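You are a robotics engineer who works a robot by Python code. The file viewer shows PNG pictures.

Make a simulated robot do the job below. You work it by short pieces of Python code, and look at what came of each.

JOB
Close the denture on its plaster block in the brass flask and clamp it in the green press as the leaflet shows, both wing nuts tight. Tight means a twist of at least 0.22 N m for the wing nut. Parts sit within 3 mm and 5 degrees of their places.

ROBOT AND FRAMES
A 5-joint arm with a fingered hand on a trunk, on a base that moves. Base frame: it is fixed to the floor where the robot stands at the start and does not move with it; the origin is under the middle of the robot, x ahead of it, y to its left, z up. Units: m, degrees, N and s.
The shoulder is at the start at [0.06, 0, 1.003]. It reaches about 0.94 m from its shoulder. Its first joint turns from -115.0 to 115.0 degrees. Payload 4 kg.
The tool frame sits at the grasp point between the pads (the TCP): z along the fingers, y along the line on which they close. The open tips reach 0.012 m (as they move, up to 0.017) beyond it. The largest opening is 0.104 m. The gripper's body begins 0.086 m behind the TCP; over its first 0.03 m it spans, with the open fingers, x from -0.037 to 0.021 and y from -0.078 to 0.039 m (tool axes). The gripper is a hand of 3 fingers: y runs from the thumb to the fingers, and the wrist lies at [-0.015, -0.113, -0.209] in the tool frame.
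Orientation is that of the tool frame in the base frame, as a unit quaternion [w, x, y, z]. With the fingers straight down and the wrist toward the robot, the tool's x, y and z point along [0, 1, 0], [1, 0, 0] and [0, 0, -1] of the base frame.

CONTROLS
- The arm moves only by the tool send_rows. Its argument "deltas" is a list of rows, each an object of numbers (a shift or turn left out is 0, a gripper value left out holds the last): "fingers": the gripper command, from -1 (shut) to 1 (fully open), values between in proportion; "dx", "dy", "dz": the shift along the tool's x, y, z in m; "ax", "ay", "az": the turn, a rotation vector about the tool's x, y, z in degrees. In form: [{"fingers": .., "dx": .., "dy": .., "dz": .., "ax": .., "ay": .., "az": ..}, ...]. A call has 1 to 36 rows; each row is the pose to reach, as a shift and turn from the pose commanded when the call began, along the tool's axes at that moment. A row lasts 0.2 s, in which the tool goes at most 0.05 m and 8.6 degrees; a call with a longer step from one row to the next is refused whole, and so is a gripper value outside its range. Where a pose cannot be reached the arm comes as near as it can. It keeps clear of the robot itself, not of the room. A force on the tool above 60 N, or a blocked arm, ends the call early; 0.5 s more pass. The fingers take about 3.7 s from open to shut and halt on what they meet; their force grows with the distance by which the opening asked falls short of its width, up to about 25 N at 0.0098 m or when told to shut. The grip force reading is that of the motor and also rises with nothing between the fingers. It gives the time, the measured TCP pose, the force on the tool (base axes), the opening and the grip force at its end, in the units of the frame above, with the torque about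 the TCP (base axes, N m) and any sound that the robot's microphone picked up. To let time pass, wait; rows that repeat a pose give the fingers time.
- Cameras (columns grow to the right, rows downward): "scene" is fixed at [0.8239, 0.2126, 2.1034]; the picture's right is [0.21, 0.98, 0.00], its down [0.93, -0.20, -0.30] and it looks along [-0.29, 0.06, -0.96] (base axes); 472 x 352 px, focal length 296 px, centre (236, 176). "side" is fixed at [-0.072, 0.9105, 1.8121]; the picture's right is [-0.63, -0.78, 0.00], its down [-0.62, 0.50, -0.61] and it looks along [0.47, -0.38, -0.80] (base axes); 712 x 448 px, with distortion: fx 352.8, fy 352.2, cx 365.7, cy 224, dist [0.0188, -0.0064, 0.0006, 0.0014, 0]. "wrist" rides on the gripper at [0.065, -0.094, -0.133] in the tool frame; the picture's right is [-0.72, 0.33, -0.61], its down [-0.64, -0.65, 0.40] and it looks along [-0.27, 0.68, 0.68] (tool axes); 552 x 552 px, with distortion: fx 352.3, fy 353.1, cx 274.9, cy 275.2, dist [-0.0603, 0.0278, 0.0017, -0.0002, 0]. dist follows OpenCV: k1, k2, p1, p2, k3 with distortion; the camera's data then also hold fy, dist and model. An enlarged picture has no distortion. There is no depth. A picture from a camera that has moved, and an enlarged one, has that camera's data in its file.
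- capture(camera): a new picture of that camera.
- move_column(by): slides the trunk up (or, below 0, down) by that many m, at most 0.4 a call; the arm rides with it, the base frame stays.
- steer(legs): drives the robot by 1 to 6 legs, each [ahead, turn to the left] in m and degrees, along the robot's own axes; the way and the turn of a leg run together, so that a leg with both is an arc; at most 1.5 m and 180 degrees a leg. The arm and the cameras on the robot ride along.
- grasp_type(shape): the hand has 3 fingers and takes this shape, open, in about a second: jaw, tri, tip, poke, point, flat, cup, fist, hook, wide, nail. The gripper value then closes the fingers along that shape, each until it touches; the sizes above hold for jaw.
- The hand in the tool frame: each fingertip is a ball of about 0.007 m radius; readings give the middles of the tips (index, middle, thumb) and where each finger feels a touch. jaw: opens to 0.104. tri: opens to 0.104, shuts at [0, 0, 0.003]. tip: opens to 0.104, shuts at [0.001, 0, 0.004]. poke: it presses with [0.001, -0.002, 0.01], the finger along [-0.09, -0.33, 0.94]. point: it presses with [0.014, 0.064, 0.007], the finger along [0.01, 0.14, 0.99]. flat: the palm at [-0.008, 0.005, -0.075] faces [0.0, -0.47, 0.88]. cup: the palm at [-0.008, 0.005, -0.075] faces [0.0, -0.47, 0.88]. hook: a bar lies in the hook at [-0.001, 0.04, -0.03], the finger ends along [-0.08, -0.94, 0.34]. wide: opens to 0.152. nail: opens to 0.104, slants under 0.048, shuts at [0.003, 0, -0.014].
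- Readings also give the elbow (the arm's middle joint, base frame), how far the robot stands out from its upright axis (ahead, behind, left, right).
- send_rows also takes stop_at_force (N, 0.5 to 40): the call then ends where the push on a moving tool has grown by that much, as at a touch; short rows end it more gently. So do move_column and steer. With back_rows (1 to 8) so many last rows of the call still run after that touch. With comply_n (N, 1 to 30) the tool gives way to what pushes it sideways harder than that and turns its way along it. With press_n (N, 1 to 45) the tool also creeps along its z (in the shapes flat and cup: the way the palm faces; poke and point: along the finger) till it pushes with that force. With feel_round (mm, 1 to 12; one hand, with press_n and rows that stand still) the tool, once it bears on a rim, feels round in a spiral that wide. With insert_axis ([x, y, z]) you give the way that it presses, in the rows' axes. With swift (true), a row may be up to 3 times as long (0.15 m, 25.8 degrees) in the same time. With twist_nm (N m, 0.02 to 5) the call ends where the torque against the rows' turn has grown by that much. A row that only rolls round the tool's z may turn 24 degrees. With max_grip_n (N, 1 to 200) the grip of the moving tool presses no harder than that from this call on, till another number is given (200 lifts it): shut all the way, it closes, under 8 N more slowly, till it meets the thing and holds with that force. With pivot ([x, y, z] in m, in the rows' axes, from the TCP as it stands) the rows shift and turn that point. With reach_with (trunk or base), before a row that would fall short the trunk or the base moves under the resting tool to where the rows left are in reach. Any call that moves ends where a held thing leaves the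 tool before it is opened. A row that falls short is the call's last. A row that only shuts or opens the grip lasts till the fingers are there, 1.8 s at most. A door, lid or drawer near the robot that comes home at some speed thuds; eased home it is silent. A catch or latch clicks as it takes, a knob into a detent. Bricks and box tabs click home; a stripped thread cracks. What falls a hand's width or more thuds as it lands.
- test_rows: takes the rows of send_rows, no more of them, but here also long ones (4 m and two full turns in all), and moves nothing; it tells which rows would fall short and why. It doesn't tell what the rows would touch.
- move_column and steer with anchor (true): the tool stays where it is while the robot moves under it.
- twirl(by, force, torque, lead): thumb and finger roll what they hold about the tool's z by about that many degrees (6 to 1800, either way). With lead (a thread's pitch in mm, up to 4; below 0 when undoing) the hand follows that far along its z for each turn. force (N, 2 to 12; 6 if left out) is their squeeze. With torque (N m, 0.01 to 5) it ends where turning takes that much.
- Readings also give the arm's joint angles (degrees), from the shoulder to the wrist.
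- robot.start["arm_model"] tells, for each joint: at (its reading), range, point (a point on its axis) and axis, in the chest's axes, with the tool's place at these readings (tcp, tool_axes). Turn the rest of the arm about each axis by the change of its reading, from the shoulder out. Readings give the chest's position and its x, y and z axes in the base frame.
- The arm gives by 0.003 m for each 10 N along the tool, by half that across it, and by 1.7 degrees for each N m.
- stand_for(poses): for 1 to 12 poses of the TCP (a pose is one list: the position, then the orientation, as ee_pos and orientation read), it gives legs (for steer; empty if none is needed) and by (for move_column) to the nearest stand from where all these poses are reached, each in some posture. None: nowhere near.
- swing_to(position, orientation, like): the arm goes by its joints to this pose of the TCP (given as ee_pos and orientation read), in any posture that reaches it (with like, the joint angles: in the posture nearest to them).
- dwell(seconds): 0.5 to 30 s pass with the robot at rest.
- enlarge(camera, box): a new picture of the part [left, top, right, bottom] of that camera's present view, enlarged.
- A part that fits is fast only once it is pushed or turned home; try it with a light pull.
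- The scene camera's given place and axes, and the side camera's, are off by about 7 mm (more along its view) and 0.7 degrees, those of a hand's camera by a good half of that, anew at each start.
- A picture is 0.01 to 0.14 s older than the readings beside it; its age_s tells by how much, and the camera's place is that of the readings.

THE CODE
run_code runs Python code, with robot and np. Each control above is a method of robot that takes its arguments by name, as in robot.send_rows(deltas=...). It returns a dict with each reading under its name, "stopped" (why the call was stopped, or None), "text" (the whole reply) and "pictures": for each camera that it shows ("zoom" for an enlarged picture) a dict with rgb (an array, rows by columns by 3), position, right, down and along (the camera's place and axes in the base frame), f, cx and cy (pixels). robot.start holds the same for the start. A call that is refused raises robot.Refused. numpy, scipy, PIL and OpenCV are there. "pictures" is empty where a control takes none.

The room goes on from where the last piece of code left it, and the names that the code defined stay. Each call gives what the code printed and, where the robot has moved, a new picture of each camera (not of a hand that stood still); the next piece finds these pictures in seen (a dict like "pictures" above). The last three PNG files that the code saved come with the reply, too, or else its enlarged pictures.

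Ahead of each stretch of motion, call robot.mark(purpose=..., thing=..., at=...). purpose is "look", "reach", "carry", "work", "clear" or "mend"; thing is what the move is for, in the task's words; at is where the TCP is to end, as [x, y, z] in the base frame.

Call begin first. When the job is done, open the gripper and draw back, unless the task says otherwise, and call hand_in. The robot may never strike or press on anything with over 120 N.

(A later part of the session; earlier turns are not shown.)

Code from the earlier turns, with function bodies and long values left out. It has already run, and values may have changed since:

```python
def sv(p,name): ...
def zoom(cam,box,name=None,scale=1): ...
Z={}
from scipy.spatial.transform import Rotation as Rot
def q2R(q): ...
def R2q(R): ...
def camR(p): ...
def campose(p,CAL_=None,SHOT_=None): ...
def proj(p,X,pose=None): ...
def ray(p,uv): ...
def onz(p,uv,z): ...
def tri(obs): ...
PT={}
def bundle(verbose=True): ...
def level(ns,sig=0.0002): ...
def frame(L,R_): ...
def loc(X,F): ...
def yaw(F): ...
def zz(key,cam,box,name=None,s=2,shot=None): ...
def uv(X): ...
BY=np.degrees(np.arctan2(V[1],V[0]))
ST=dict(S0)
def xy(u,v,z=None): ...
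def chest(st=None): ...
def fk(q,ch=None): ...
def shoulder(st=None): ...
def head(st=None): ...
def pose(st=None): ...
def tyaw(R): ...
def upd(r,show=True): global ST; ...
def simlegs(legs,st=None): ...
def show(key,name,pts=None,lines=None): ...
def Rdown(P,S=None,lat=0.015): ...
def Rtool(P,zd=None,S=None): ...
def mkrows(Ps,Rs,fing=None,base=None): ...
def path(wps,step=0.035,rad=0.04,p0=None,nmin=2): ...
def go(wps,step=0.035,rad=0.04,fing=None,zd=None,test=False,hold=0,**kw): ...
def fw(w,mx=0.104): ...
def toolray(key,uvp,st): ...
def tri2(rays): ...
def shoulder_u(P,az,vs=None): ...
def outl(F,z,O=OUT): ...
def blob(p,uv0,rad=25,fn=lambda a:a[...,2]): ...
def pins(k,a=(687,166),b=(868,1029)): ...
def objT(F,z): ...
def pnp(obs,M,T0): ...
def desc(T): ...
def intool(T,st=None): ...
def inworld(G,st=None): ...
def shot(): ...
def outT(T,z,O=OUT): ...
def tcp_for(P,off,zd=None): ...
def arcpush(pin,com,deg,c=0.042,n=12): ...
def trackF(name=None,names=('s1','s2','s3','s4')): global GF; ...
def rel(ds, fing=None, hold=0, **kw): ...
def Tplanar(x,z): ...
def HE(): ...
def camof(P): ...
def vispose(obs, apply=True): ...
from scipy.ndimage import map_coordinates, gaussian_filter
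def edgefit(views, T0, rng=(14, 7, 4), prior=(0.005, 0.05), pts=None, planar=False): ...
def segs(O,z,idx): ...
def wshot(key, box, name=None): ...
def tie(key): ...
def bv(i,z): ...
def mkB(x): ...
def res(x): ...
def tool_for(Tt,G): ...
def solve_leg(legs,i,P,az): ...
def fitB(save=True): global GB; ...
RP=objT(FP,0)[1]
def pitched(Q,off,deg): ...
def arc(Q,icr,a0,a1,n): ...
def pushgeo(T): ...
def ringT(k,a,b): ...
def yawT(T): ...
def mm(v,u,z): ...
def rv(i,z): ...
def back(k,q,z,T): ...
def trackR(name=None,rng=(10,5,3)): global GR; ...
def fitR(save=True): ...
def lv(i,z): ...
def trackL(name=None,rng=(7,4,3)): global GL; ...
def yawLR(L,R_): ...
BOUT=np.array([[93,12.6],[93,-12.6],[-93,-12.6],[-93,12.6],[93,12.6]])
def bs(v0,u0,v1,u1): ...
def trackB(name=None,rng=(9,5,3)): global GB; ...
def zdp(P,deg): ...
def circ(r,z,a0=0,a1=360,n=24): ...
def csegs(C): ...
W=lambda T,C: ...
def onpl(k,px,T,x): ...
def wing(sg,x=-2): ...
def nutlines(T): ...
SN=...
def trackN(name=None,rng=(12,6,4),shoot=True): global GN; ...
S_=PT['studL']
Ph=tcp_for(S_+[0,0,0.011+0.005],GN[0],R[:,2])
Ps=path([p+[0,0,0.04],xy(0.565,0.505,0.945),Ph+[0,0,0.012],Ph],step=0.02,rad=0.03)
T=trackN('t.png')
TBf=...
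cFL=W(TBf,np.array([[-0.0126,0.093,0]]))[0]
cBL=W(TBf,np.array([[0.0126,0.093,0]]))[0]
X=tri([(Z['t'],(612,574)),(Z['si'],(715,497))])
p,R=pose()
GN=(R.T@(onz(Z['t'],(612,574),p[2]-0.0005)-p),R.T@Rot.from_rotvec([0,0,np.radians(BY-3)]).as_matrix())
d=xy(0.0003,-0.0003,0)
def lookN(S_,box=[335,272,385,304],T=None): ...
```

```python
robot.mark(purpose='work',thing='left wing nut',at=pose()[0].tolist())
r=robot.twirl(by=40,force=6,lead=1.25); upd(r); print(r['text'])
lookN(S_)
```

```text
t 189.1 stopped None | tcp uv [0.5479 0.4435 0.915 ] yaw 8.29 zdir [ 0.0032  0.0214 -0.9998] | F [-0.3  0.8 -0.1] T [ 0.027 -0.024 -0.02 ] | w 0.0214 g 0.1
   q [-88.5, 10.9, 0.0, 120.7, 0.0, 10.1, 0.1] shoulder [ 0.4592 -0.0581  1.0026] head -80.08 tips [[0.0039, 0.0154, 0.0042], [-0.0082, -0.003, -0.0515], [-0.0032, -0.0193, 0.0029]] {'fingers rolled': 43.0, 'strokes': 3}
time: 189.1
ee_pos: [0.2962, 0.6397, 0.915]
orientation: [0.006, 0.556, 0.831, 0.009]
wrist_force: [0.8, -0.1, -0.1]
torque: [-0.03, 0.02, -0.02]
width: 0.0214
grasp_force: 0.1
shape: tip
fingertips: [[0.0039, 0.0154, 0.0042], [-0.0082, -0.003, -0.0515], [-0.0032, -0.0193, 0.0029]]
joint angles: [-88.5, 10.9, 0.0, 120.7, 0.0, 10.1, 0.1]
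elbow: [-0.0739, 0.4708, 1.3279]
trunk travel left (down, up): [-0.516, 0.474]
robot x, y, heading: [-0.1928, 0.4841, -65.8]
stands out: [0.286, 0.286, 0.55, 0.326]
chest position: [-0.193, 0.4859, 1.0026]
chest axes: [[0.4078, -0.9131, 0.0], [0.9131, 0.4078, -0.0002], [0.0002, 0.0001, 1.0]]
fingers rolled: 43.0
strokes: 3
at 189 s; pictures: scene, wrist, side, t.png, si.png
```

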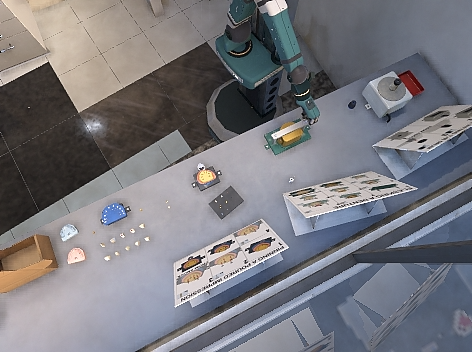

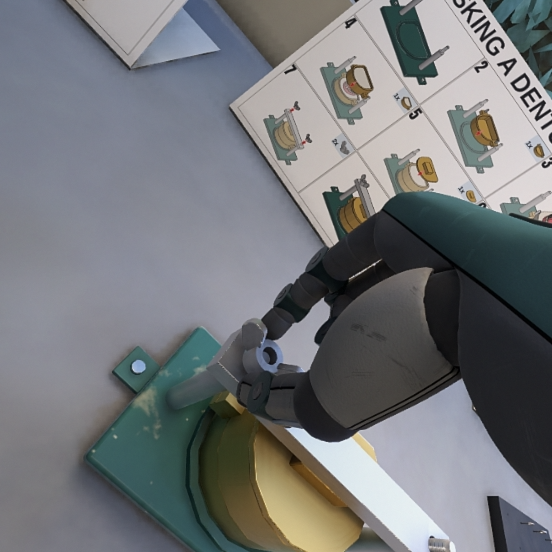

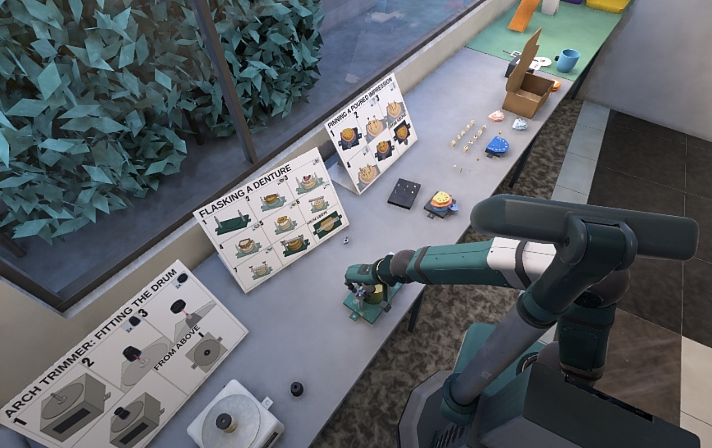

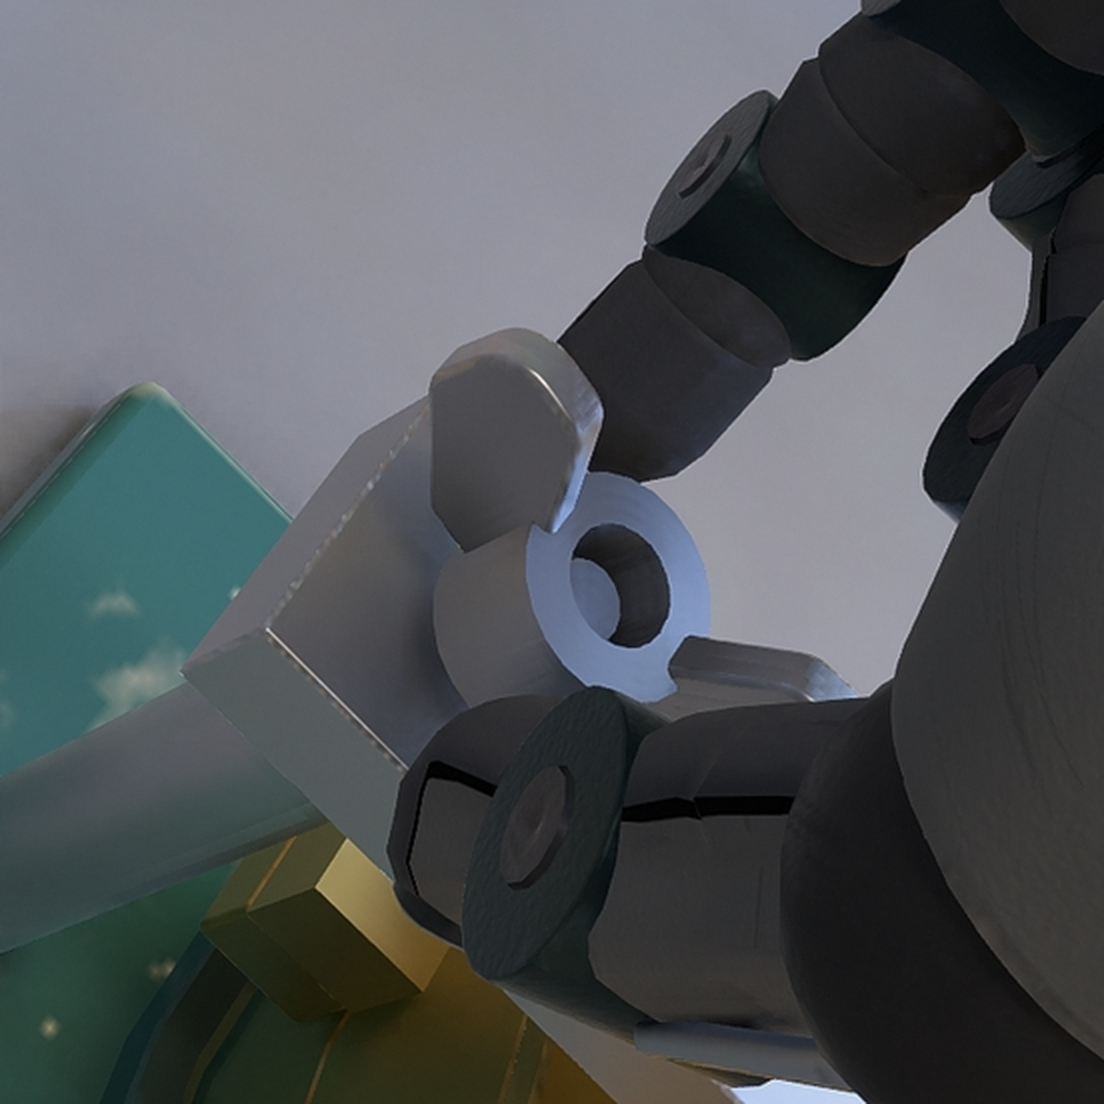

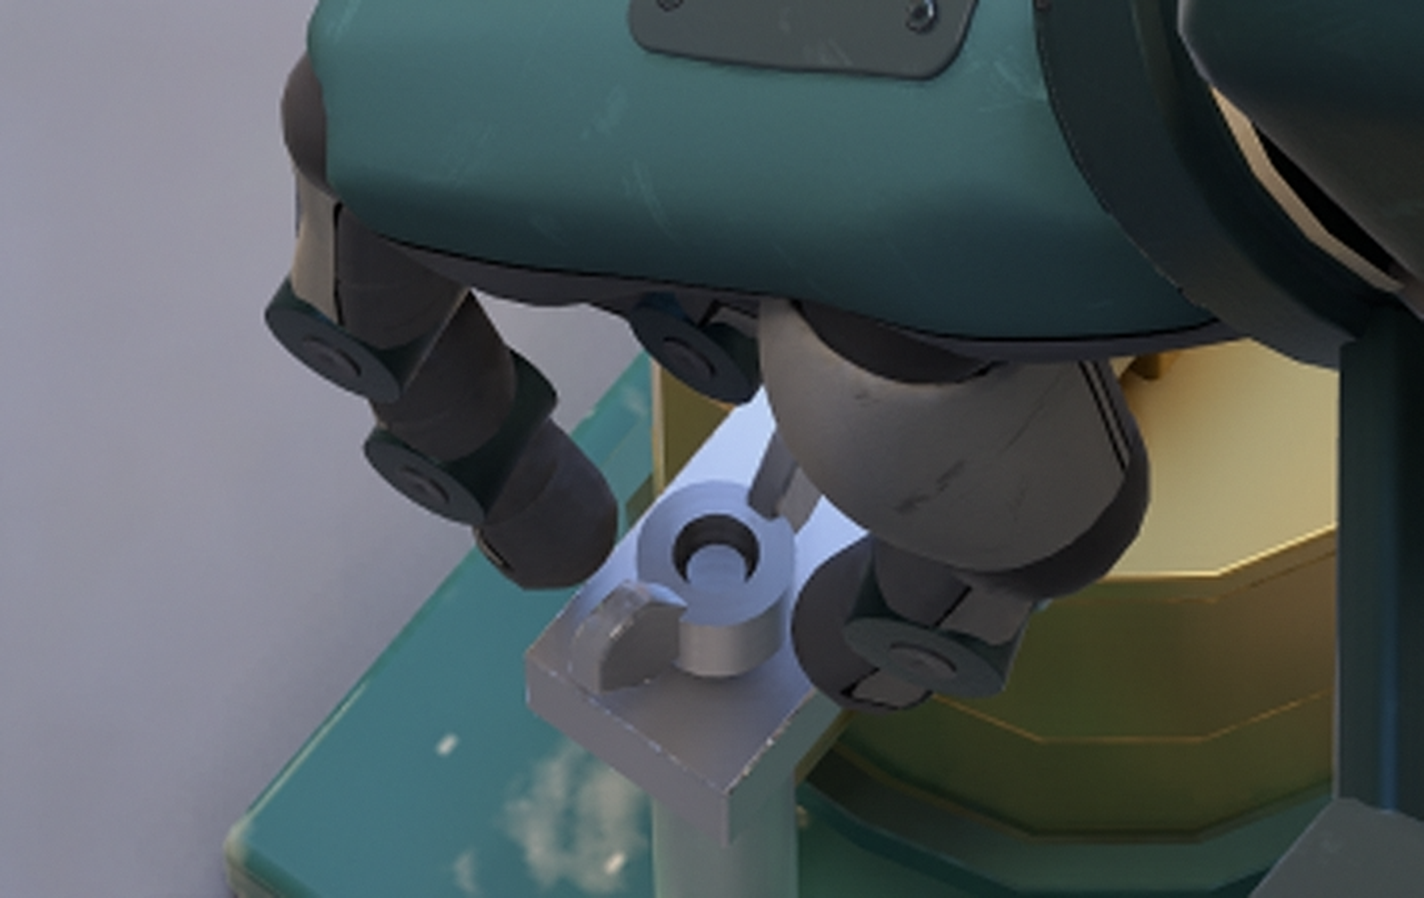

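```python
C=onz(Z['t'],(620,586),0.9152); print(uv(C-S_)); C=(C+S_)/2
def onc(C,phi,rho,z):
    a=np.radians(phi); X=C+xy(rho*np.sin(a),rho*np.cos(a),0); X[2]=z; return X
def tipw(i=0): p,R=pose(); return p+R@np.array(ST['fingertips'][i])
def polar(C,X): d=uv(X-C); return np.degrees(np.arctan2(d[0],d[1])),np.hypot(d[0],d[1])
def tiprows(Xs,offs):
    p,R=pose(); R0=Rdown(p); out=[]
    for X,o in zip(Xs,offs):
        P=X.copy()
        for _ in range(4): P=X-Rdown(P)@R0.T@R@np.array(o)
        out.append(P-p)
    return out
ph0,r0=polar(C,tipw()); z0=tipw()[2]; print(ph0,r0,z0)
n=7; ws=np.linspace(0.022,0.055,n+1)[1:]; phs=np.linspace(ph0,-42,n+1)[1:]
offs=[(0.002,w/2+0.0065,0.0042) for w in ws]; Xs=[onc(C,ph,0.018,z0+(0.918-z0)*(i+1)/n) for i,ph in enumerate(phs)]
rel(tiprows(Xs,offs),fing=[fw(w) for w in ws],max_grip_n=200)
print(polar(C,tipw()),tipw()[2])
def look3(box=[335,272,385,304],sb=[296,106,326,128.5]):
    wshot('t',[180,220,360,400],'t.png'); zz('si','side',box,'si.png'); zz('sc','scene',sb,'sc.png',2)
look3()
```

```text
[-0.0009  0.0015  0.0037]
23.63241934689411 0.01799863519060718 0.9111342873774523
t 191.0 stopped None | tcp uv [0.5293 0.4209 0.9207] yaw 6.22 zdir [ 0.0069  0.0232 -0.9997] | F [ 0.4 -0.1 -0.5] T [ 0.012 -0.007  0.01 ] | w 0.0537 g 0.1
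   q [-86.6, 6.6, 0.0, 125.2, 0.0, 9.9, 0.3] shoulder [ 0.4592 -0.058   1.0026] head -80.08 tips [[-0.0003, 0.0347, 0.0035], [-0.0078, -0.0031, -0.0473], [-0.0003, -0.0347, 0.0029]] {"joints allow a turn about the tool's z of": [0.0, 0.0]}
(np.float64(-45.703969326368984), np.float64(0.019597192591211225)) 0.9180244168329621
at 191 s; pictures: scene, wrist, side, t.png, si.png, sc.png
```

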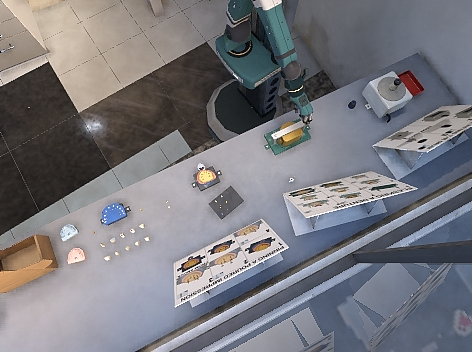

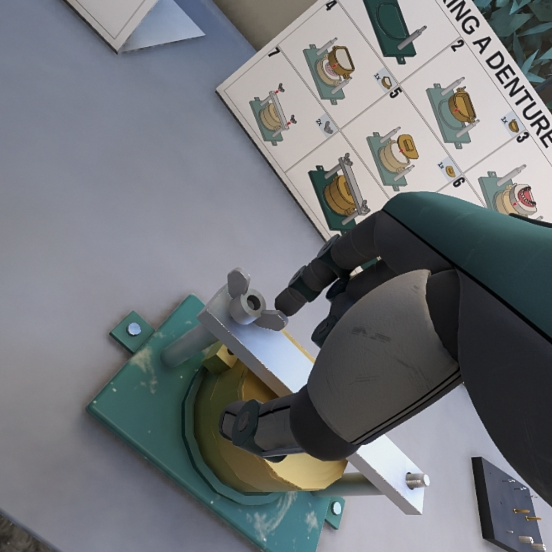

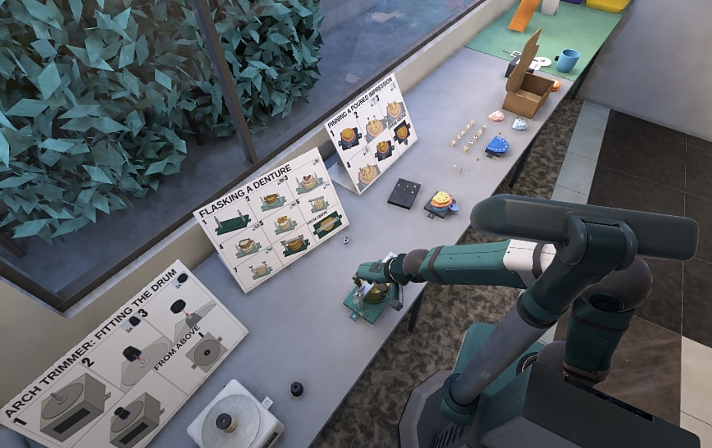

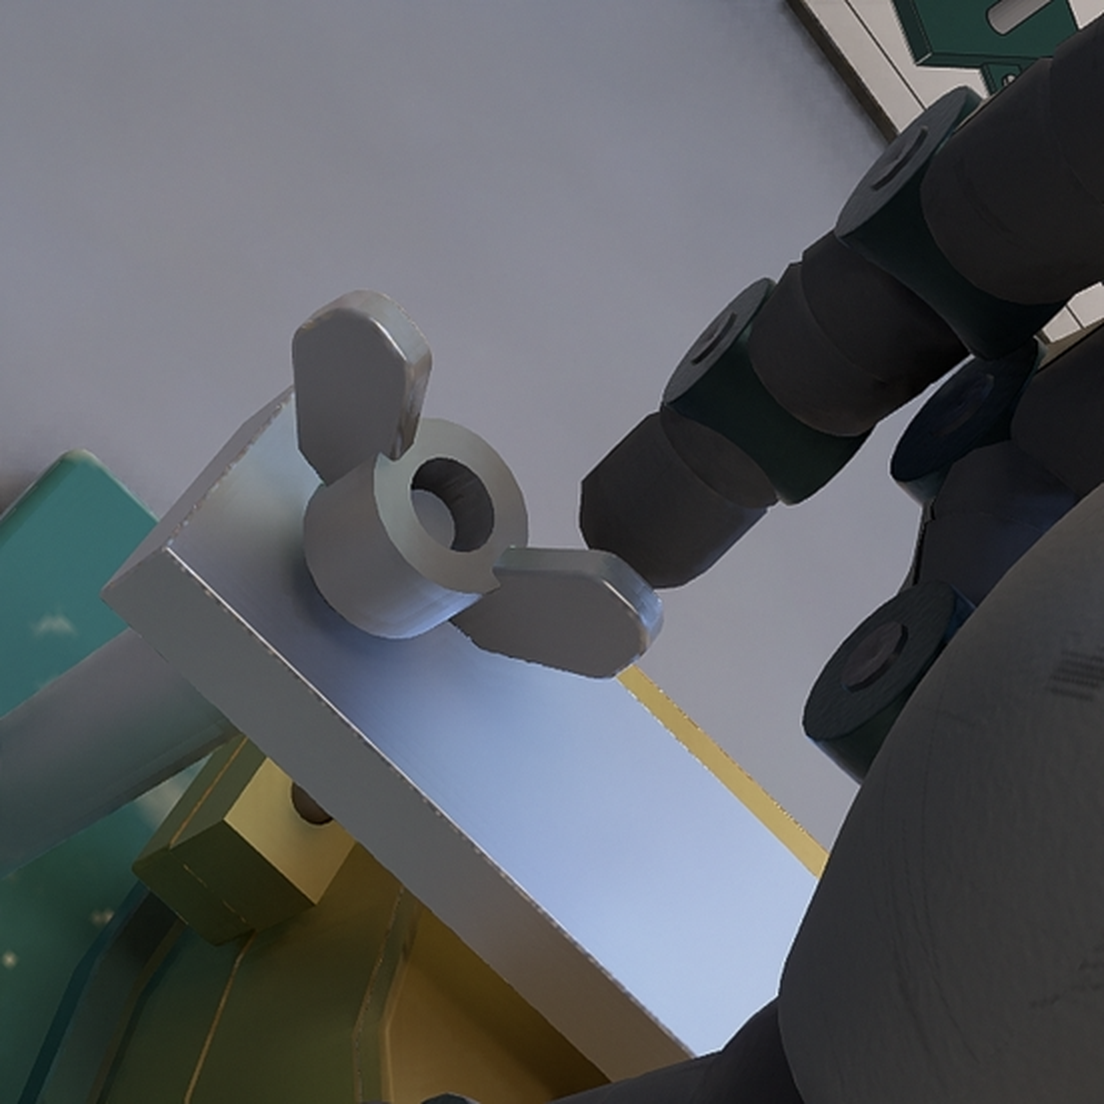

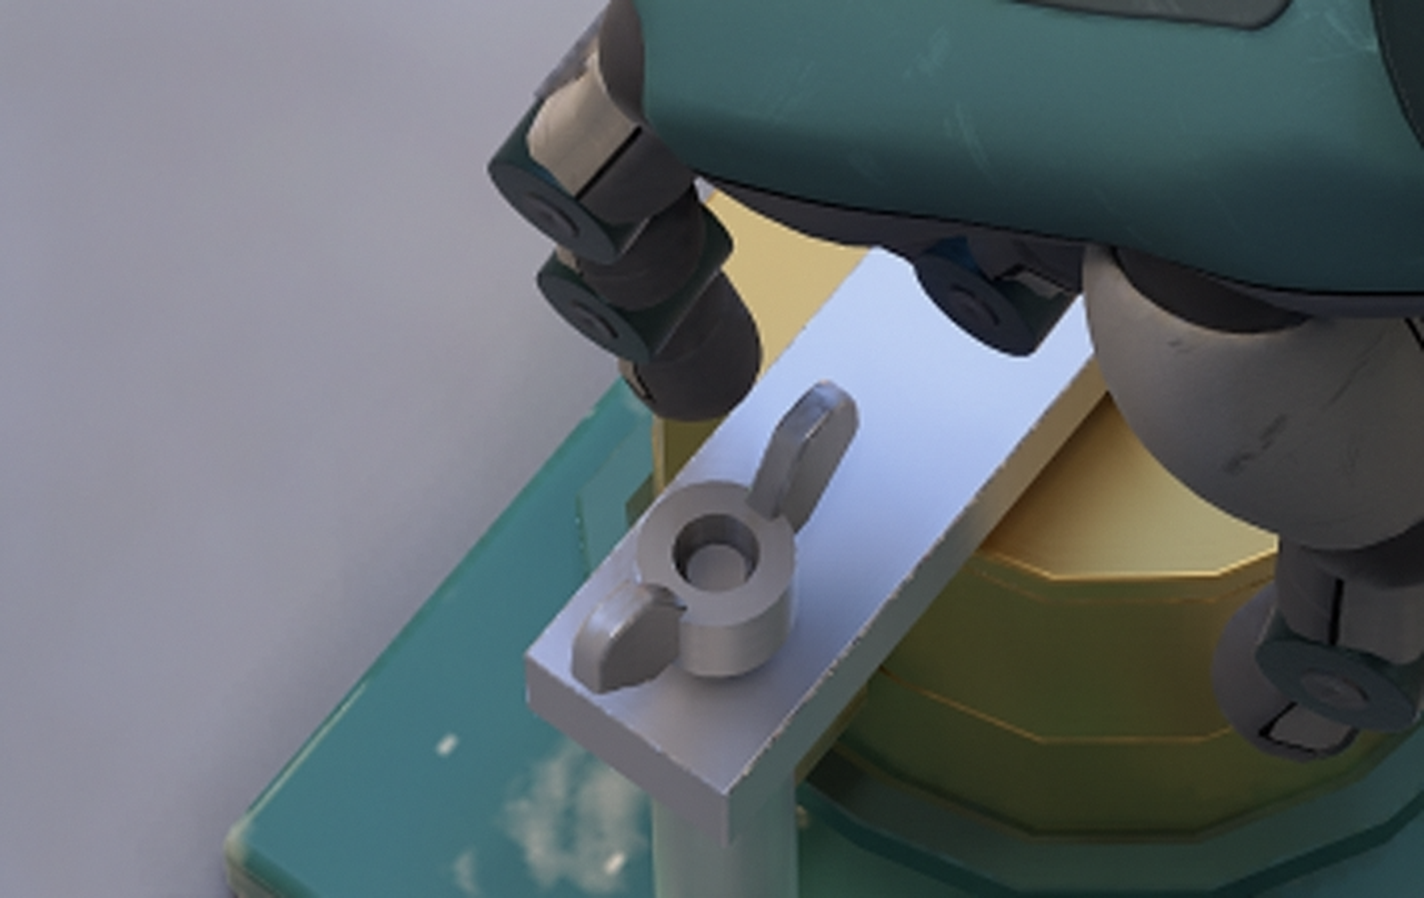

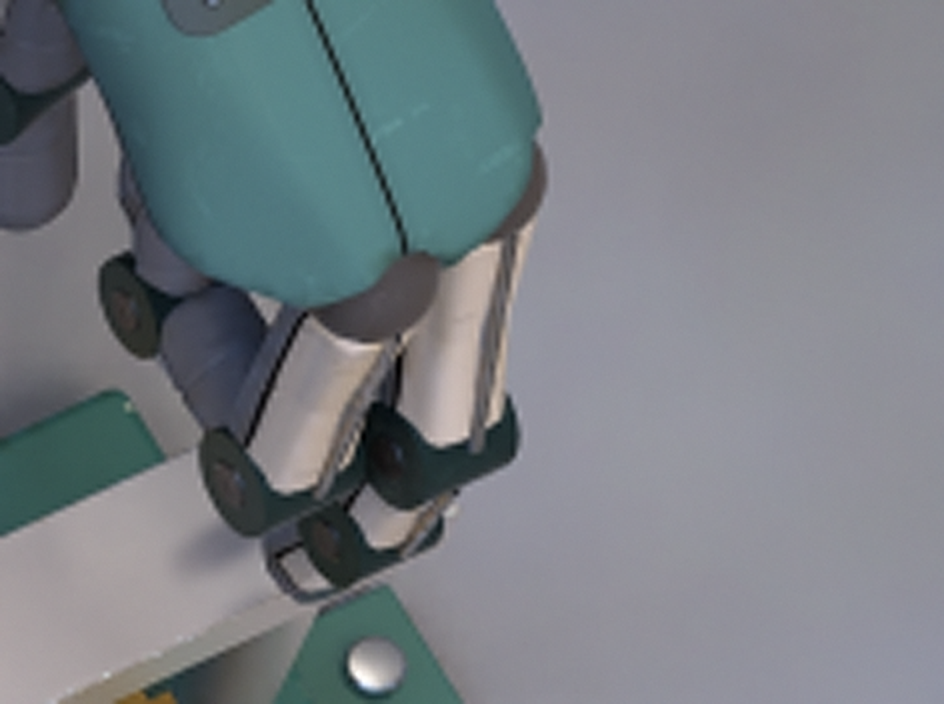

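```python
C=S_.copy(); OFF=np.array([-0.0003,0.0347,0.0035])
def crank(C,deg,z1,rho=0.0175,step=20,ph0=None,**kw):
    p,R=pose(); X0=p+R@OFF; a0,r0=polar(C,X0); a0=a0 if ph0 is None else ph0; n=int(np.ceil(deg/step))
    Xs=[onc(C,a0-deg*(i+1)/n,rho,X0[2]+(z1-X0[2])*(i+1)/n) for i in range(n)]
    r=rel(tiprows(Xs,[OFF]*n),**kw); print('from %.1f'%a0,'n',n,'now',np.round(polar(C,tipw()),4),tipw()[2].round(4)); return r
r=crank(C,380,0.917,stop_at_force=8)
wshot('t',[180,220,360,400],'t.png'); zz('si','side',[335,272,385,304],'si.png')
```

```text
t 196.0 stopped None | tcp uv [0.5287 0.4142 0.9187] yaw 6.63 zdir [ 0.0043  0.0201 -0.9998] | F [ 1.   1.2 -0.2] T [-0.002  0.01   0.01 ] | w 0.0566 g 0.1
   q [-86.7, 5.7, 0.0, 126.6, 0.0, 9.2, 0.1] shoulder [ 0.4593 -0.0578  1.0026] head -80.09 tips [[-0.0004, 0.0354, 0.0038], [-0.0078, -0.0031, -0.0473], [-0.0004, -0.0354, 0.0025]] {'touch': [[0.0002, 0.0313, 0.0034], None, None], "joints allow a turn about the tool's z of": [0.0, 0.0]}
from -45.1 n 19 now [-60.5486   0.017 ] 0.9156
at 196 s; pictures: scene, wrist, side, t.png, si.png
```

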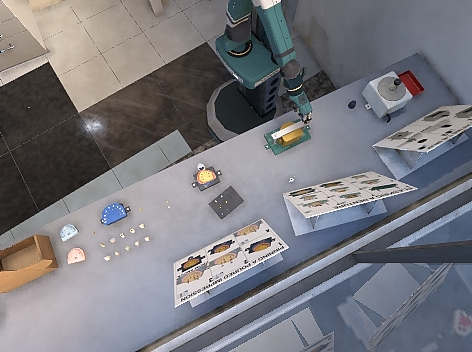

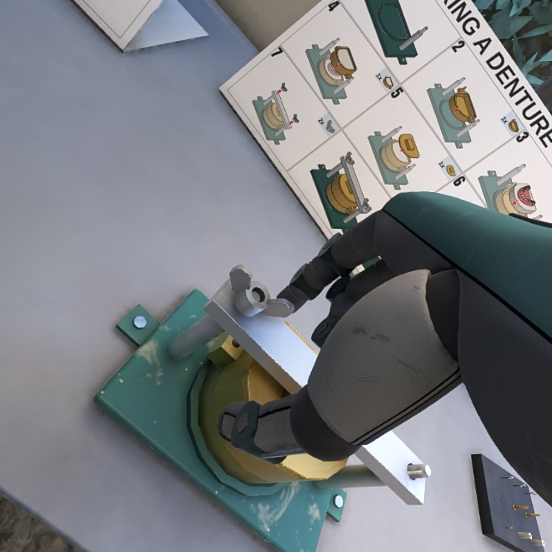

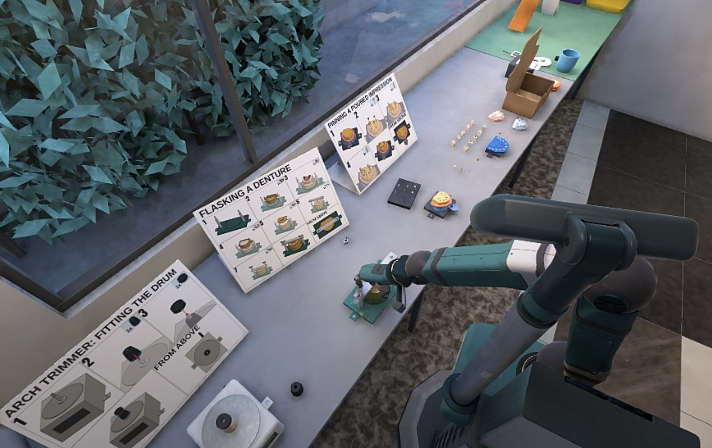

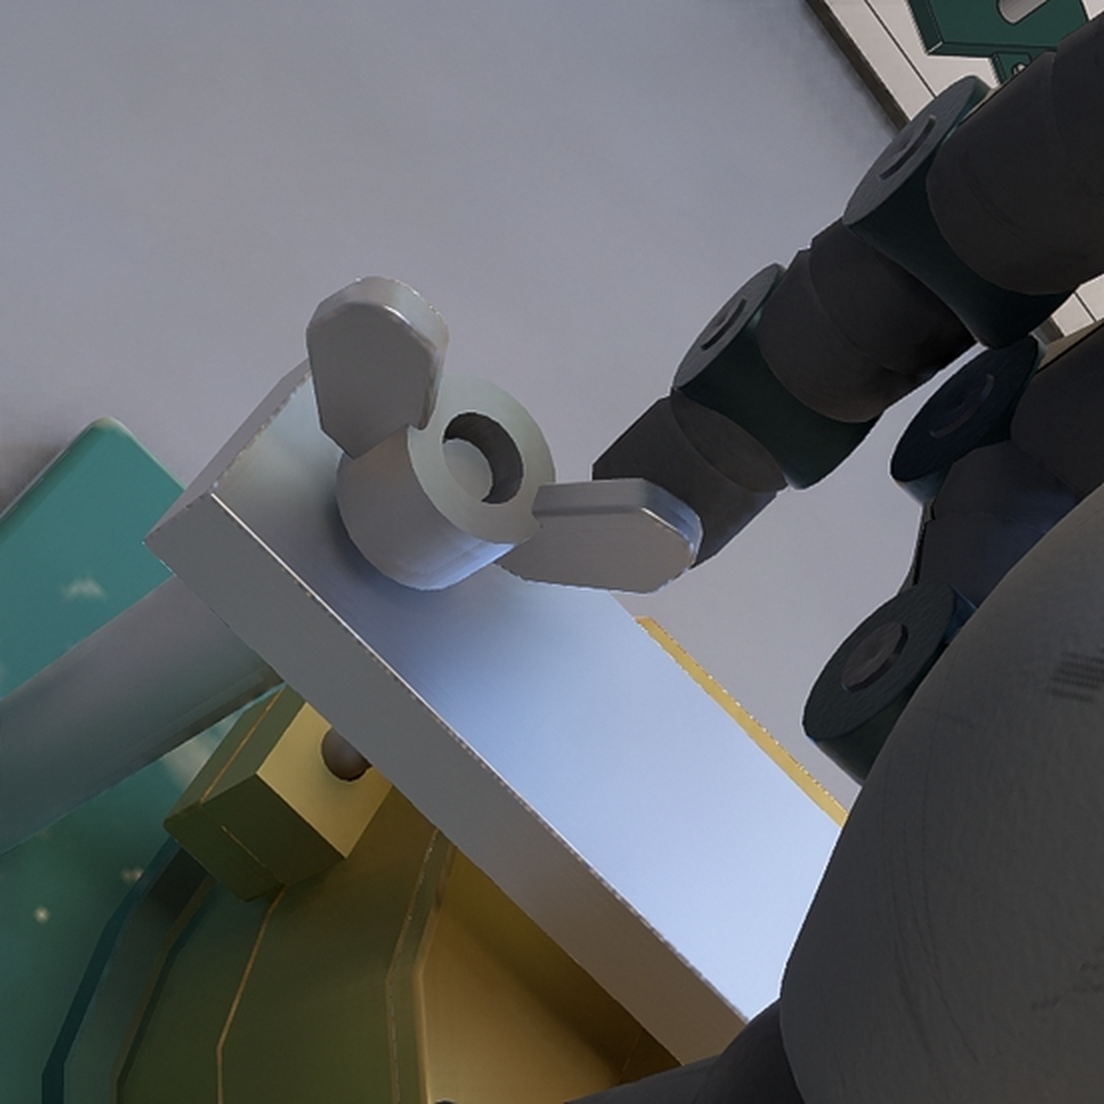

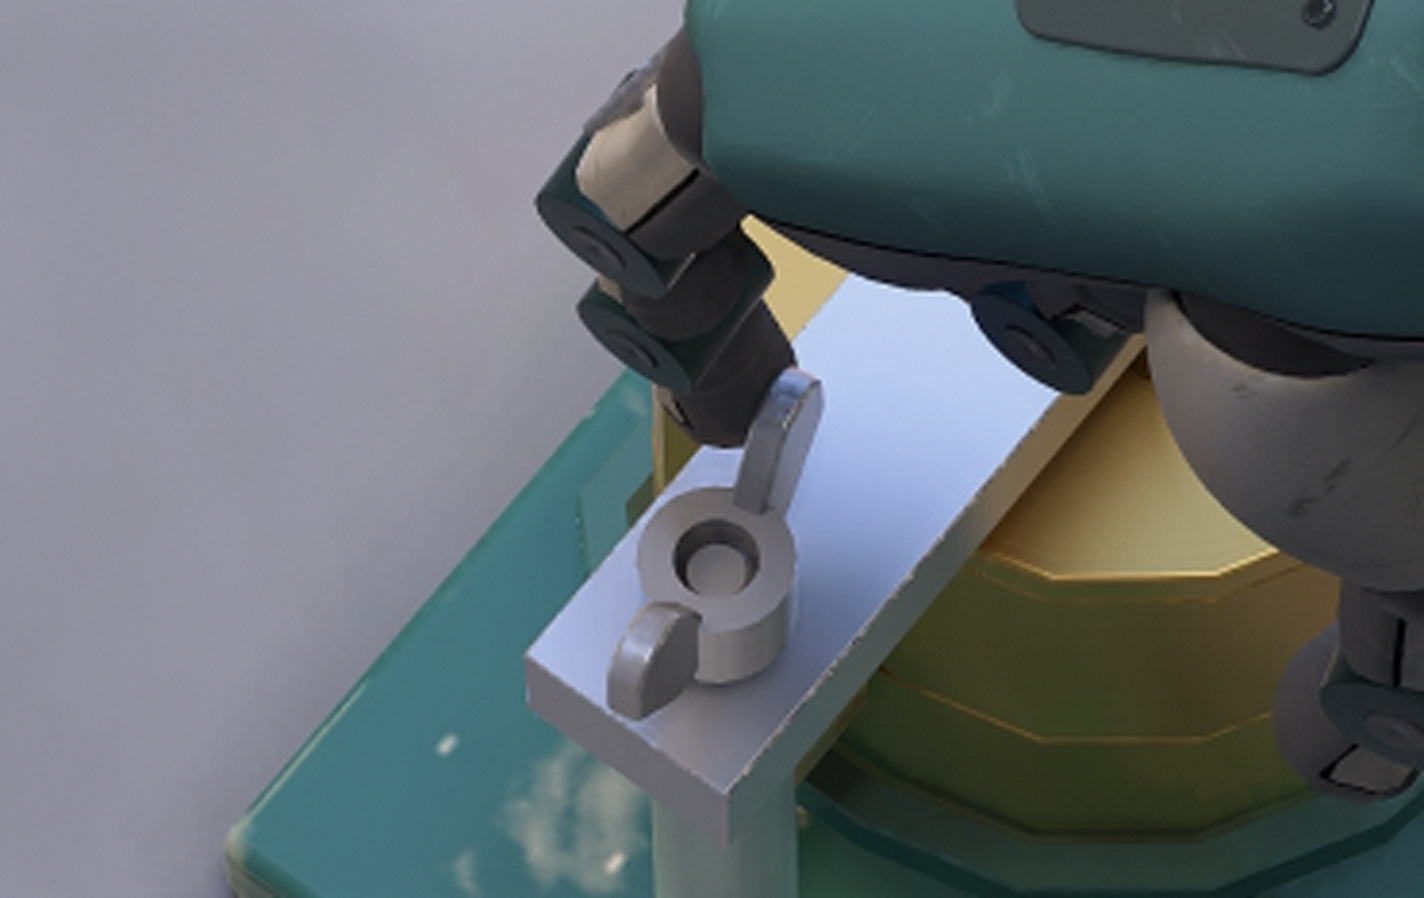

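```python
r=crank(C,830,0.9145,step=24,stop_at_force=6)
print(r['text'])
wshot('t',[180,220,360,400],'t.png'); zz('si','side',[335,272,385,304],'si.png')
```

```text
t 206.4 stopped None | tcp uv [0.5368 0.3913 0.9184] yaw 7.87 zdir [ 0.0071  0.0259 -0.9996] | F [-3.1  1.2  1.9] T [-0.049  0.029 -0.1  ] | w 0.0529 g 0.0
   q [-88.1, 2.4, 0.0, 130.9, 0.0, 8.2, 0.2] shoulder [ 0.4589 -0.058   1.0026] head -80.10 tips [[-0.0013, 0.0332, 0.0044], [-0.0078, -0.0031, -0.0473], [-0.0004, -0.0351, 0.0033]] {'touch': [[0.0054, 0.0374, -0.0011], None, None], "joints allow a turn about the tool's z of": [0.0, 0.0]}
from -62.7 n 35 now [-156.6454    0.018 ] 0.9149
time: 206.4
ee_pos: [0.2483, 0.6162, 0.9184]
orientation: [0.006, 0.559, 0.829, 0.012]
wrist_force: [1.9, -2.7, 1.9]
torque: [0.04, -0.04, -0.1]
width: 0.0529
grasp_force: 0.0
shape: tip
fingertips: [[-0.0013, 0.0332, 0.0044], [-0.0078, -0.0031, -0.0473], [-0.0004, -0.0351, 0.0033]]
touch: [[0.0054, 0.0374, -0.0011], -, -]
joint angles: [-88.1, 2.4, 0.0, 130.9, 0.0, 8.2, 0.2]
elbow: [-0.1215, 0.4514, 1.3386]
joints allow a turn about the tool's z of: [0.0, 0.0]
trunk travel left (down, up): [-0.516, 0.474]
robot x, y, heading: [-0.1928, 0.4841, -65.8]
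stands out: [0.286, 0.286, 0.508, 0.326]
chest position: [-0.1928, 0.4856, 1.0026]
chest axes: [[0.4075, -0.9132, -0.0003], [0.9132, 0.4075, -0.0002], [0.0003, -0.0001, 1.0]]
at 207 s; pictures: scene, wrist, side, t.png, si.png
```

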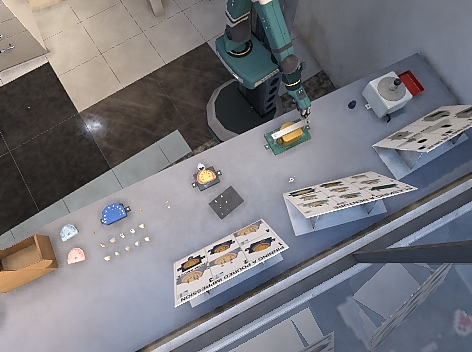

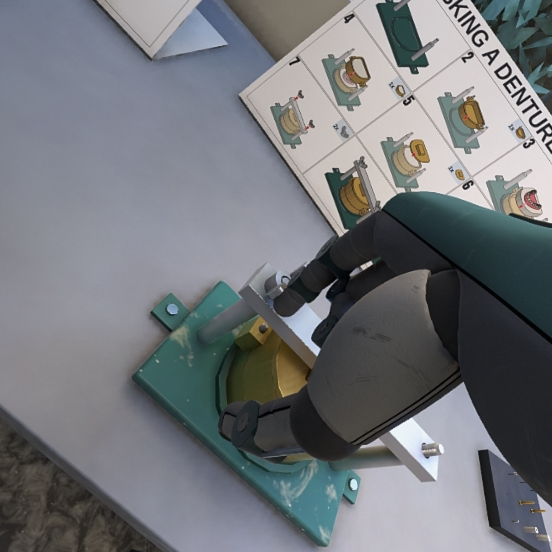

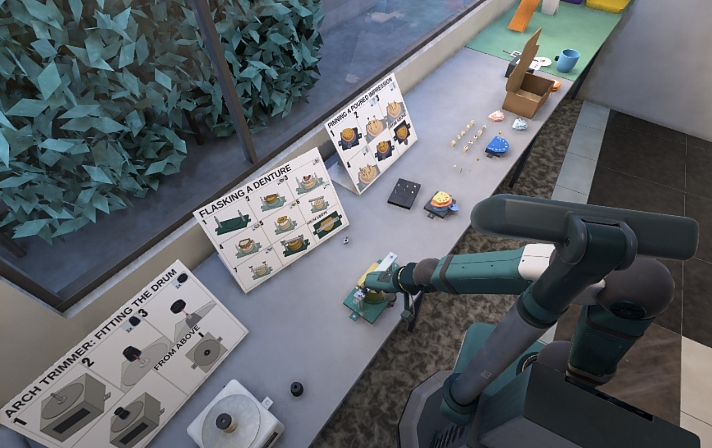

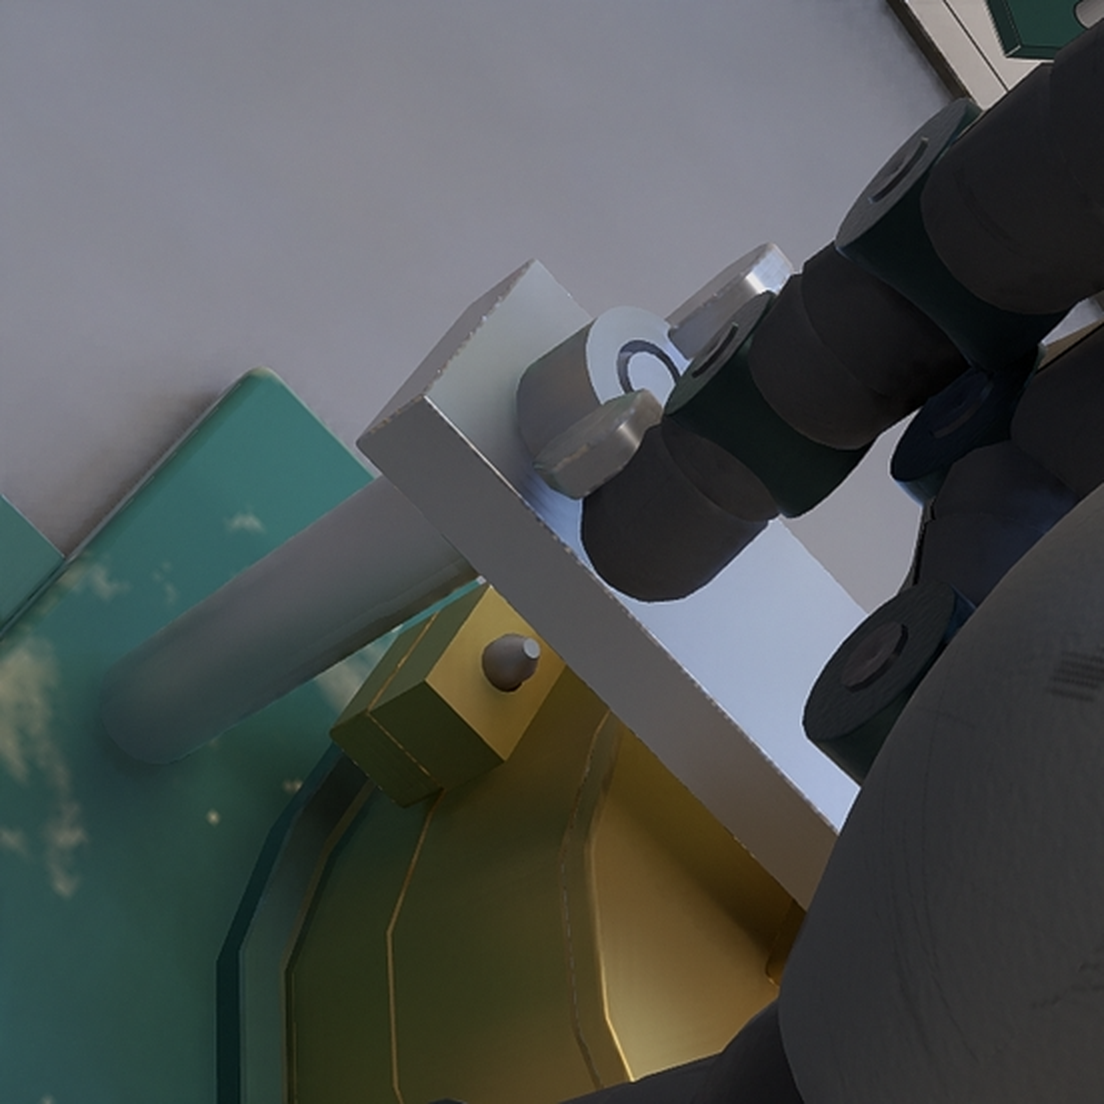

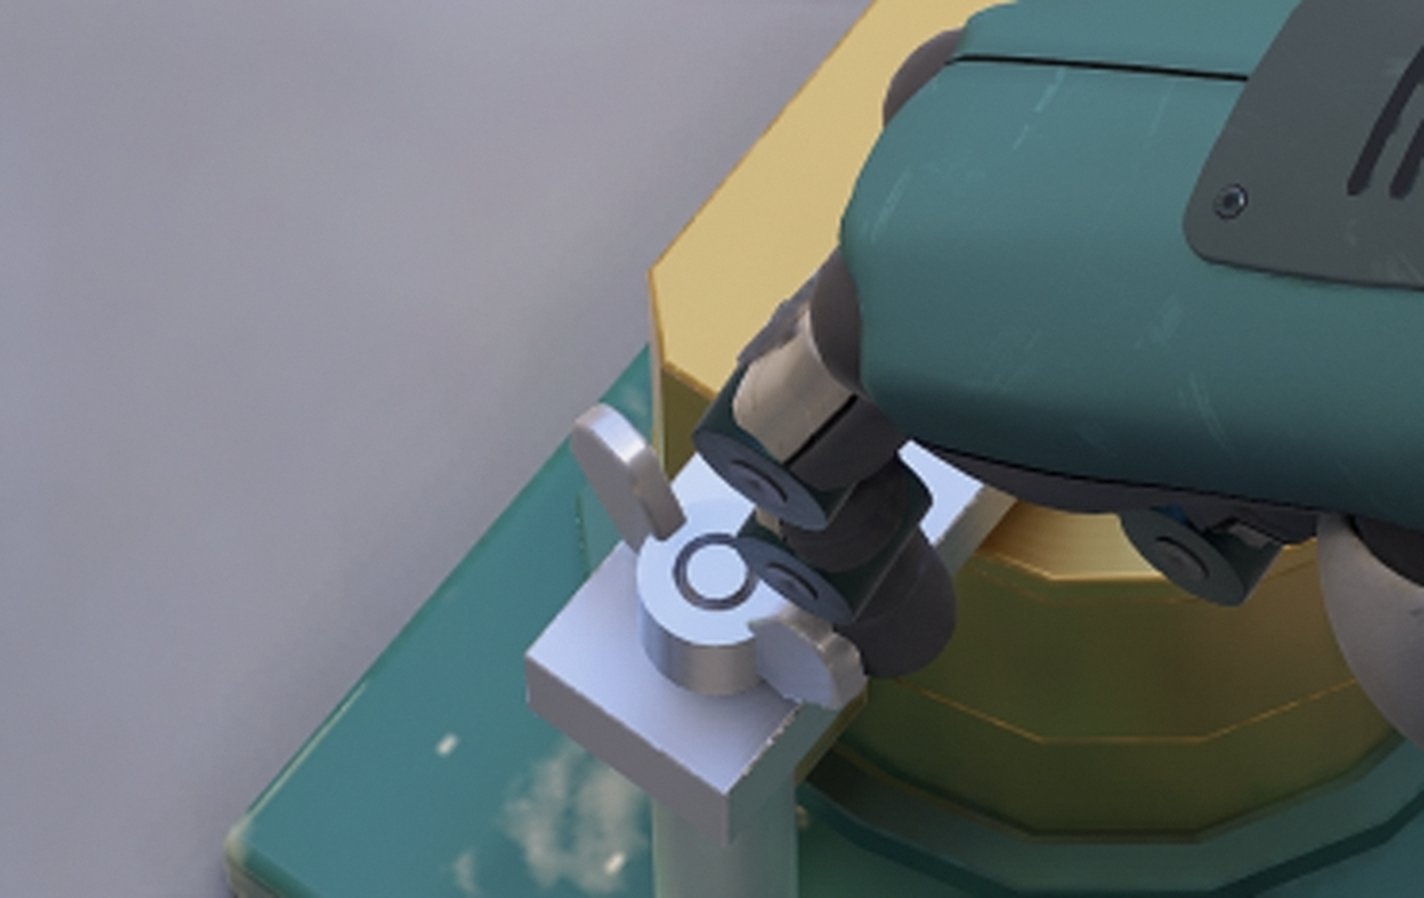

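```python
from scipy.spatial import ConvexHull
def wingyaw(k,C,ztop,guess,span=40,sides=(1,-1)):
    p=Z[k]; s=p['s']; im=gaussian_filter(p['rgb'].astype(float),(0.8,0.8,0)); gy,gx=np.gradient(im,axis=(0,1)); best=[]
    ys=np.arange(guess-span,guess+span,0.5)
    for y in ys:
        T=(np.r_[C[:2],ztop],Rot.from_rotvec([0,0,np.radians(BY+y)]).as_matrix()); sc=0
        for sg in sides:
            q=proj(p,W(T,np.r_[wing(sg,-1.9),wing(sg,1.9)])); q=q[ConvexHull(q).vertices]
            for a,b in zip(q,np.roll(q,-1,0)):
                L=np.linalg.norm(b-a); n=np.array([a[1]-b[1],b[0]-a[0]])/L; t=np.linspace(0.1,0.9,6)[:,None]; c=(a*(1-t)+b*t)/s-0.5
                g=np.stack([map_coordinates(gx[...,j],[c[:,1],c[:,0]],order=1)*n[0]+map_coordinates(gy[...,j],[c[:,1],c[:,0]],order=1)*n[1] for j in range(3)],1)
                sc+=L*np.minimum(np.linalg.norm(g,axis=1),20).mean()
        best.append(sc)
    y=ys[int(np.argmax(best))]; return y,(np.r_[C[:2],ztop],Rot.from_rotvec([0,0,np.radians(BY+y)]).as_matrix())
def torq(C,r,i=0):
    p,R=pose(); F=np.array(r.get('mean force',r['wrist_force'])); t=(r.get('touch') or [None]*3)[i]
    X=p+R@np.array(t if t is not None else ST['fingertips'][i])
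    a=np.cross(X-C,F)[2]; b=r['torque'][2]+np.cross(p-C,F)[2]
    print('F',uv(F).round(2),'contact',np.round(polar(C,X),4),X[2].round(4),'torque by touch %.3f by sensor %.3f'%(a,b)); return a,b
y,T=wingyaw('si',C,0.9114,70); print('yaw',y); torq(C,r); show('si','si0.png',None,nutlines(T))
r=crank(C,36,0.9149,rho=0.018,step=6,hold=2,stop_at_force=14); torq(C,r)
wshot('t',[180,220,360,400],'t.png'); zz('si','side',[335,272,385,304]); y,T=wingyaw('si',C,0.9114,y-20); print('yaw',y); show('si','si.png',None,nutlines(T))
```

```text
yaw 80.5
F [-3.08  1.18  1.9 ] contact [179.8651   0.0134] 0.9205 torque by touch 0.041 by sensor 0.066

t 208.8 stopped None | tcp uv [0.5478 0.3883 0.9167] yaw 9.20 zdir [ 0.0086  0.0301 -0.9995] | F [-1.6 -1.7  0.2] T [-0.015  0.017 -0.03 ] | w 0.0543 g 0.2
   q [-89.5, 2.4, 0.0, 131.2, 0.0, 7.8, 0.3] shoulder [ 0.4591 -0.0583  1.0026] head -80.08 tips [[-0.0004, 0.0337, 0.0042], [-0.0078, -0.0031, -0.0473], [-0.0004, -0.0351, 0.0033]] {'mean force': [-0.75, -2.71, 0.43], 'touch': [[0.0044, 0.043, -0.0006], None, None], "joints allow a turn about the tool's z of": [0.0, 0.0]}
from -158.6 n 6 now [163.8856   0.0201] 0.9135
F [-2.44 -1.39  0.43] contact [133.1399   0.0161] 0.9187 torque by touch 0.043 by sensor 0.100
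yaw 41.5
at 209 s; pictures: scene, wrist, side, si0.png, t.png, si.png
```

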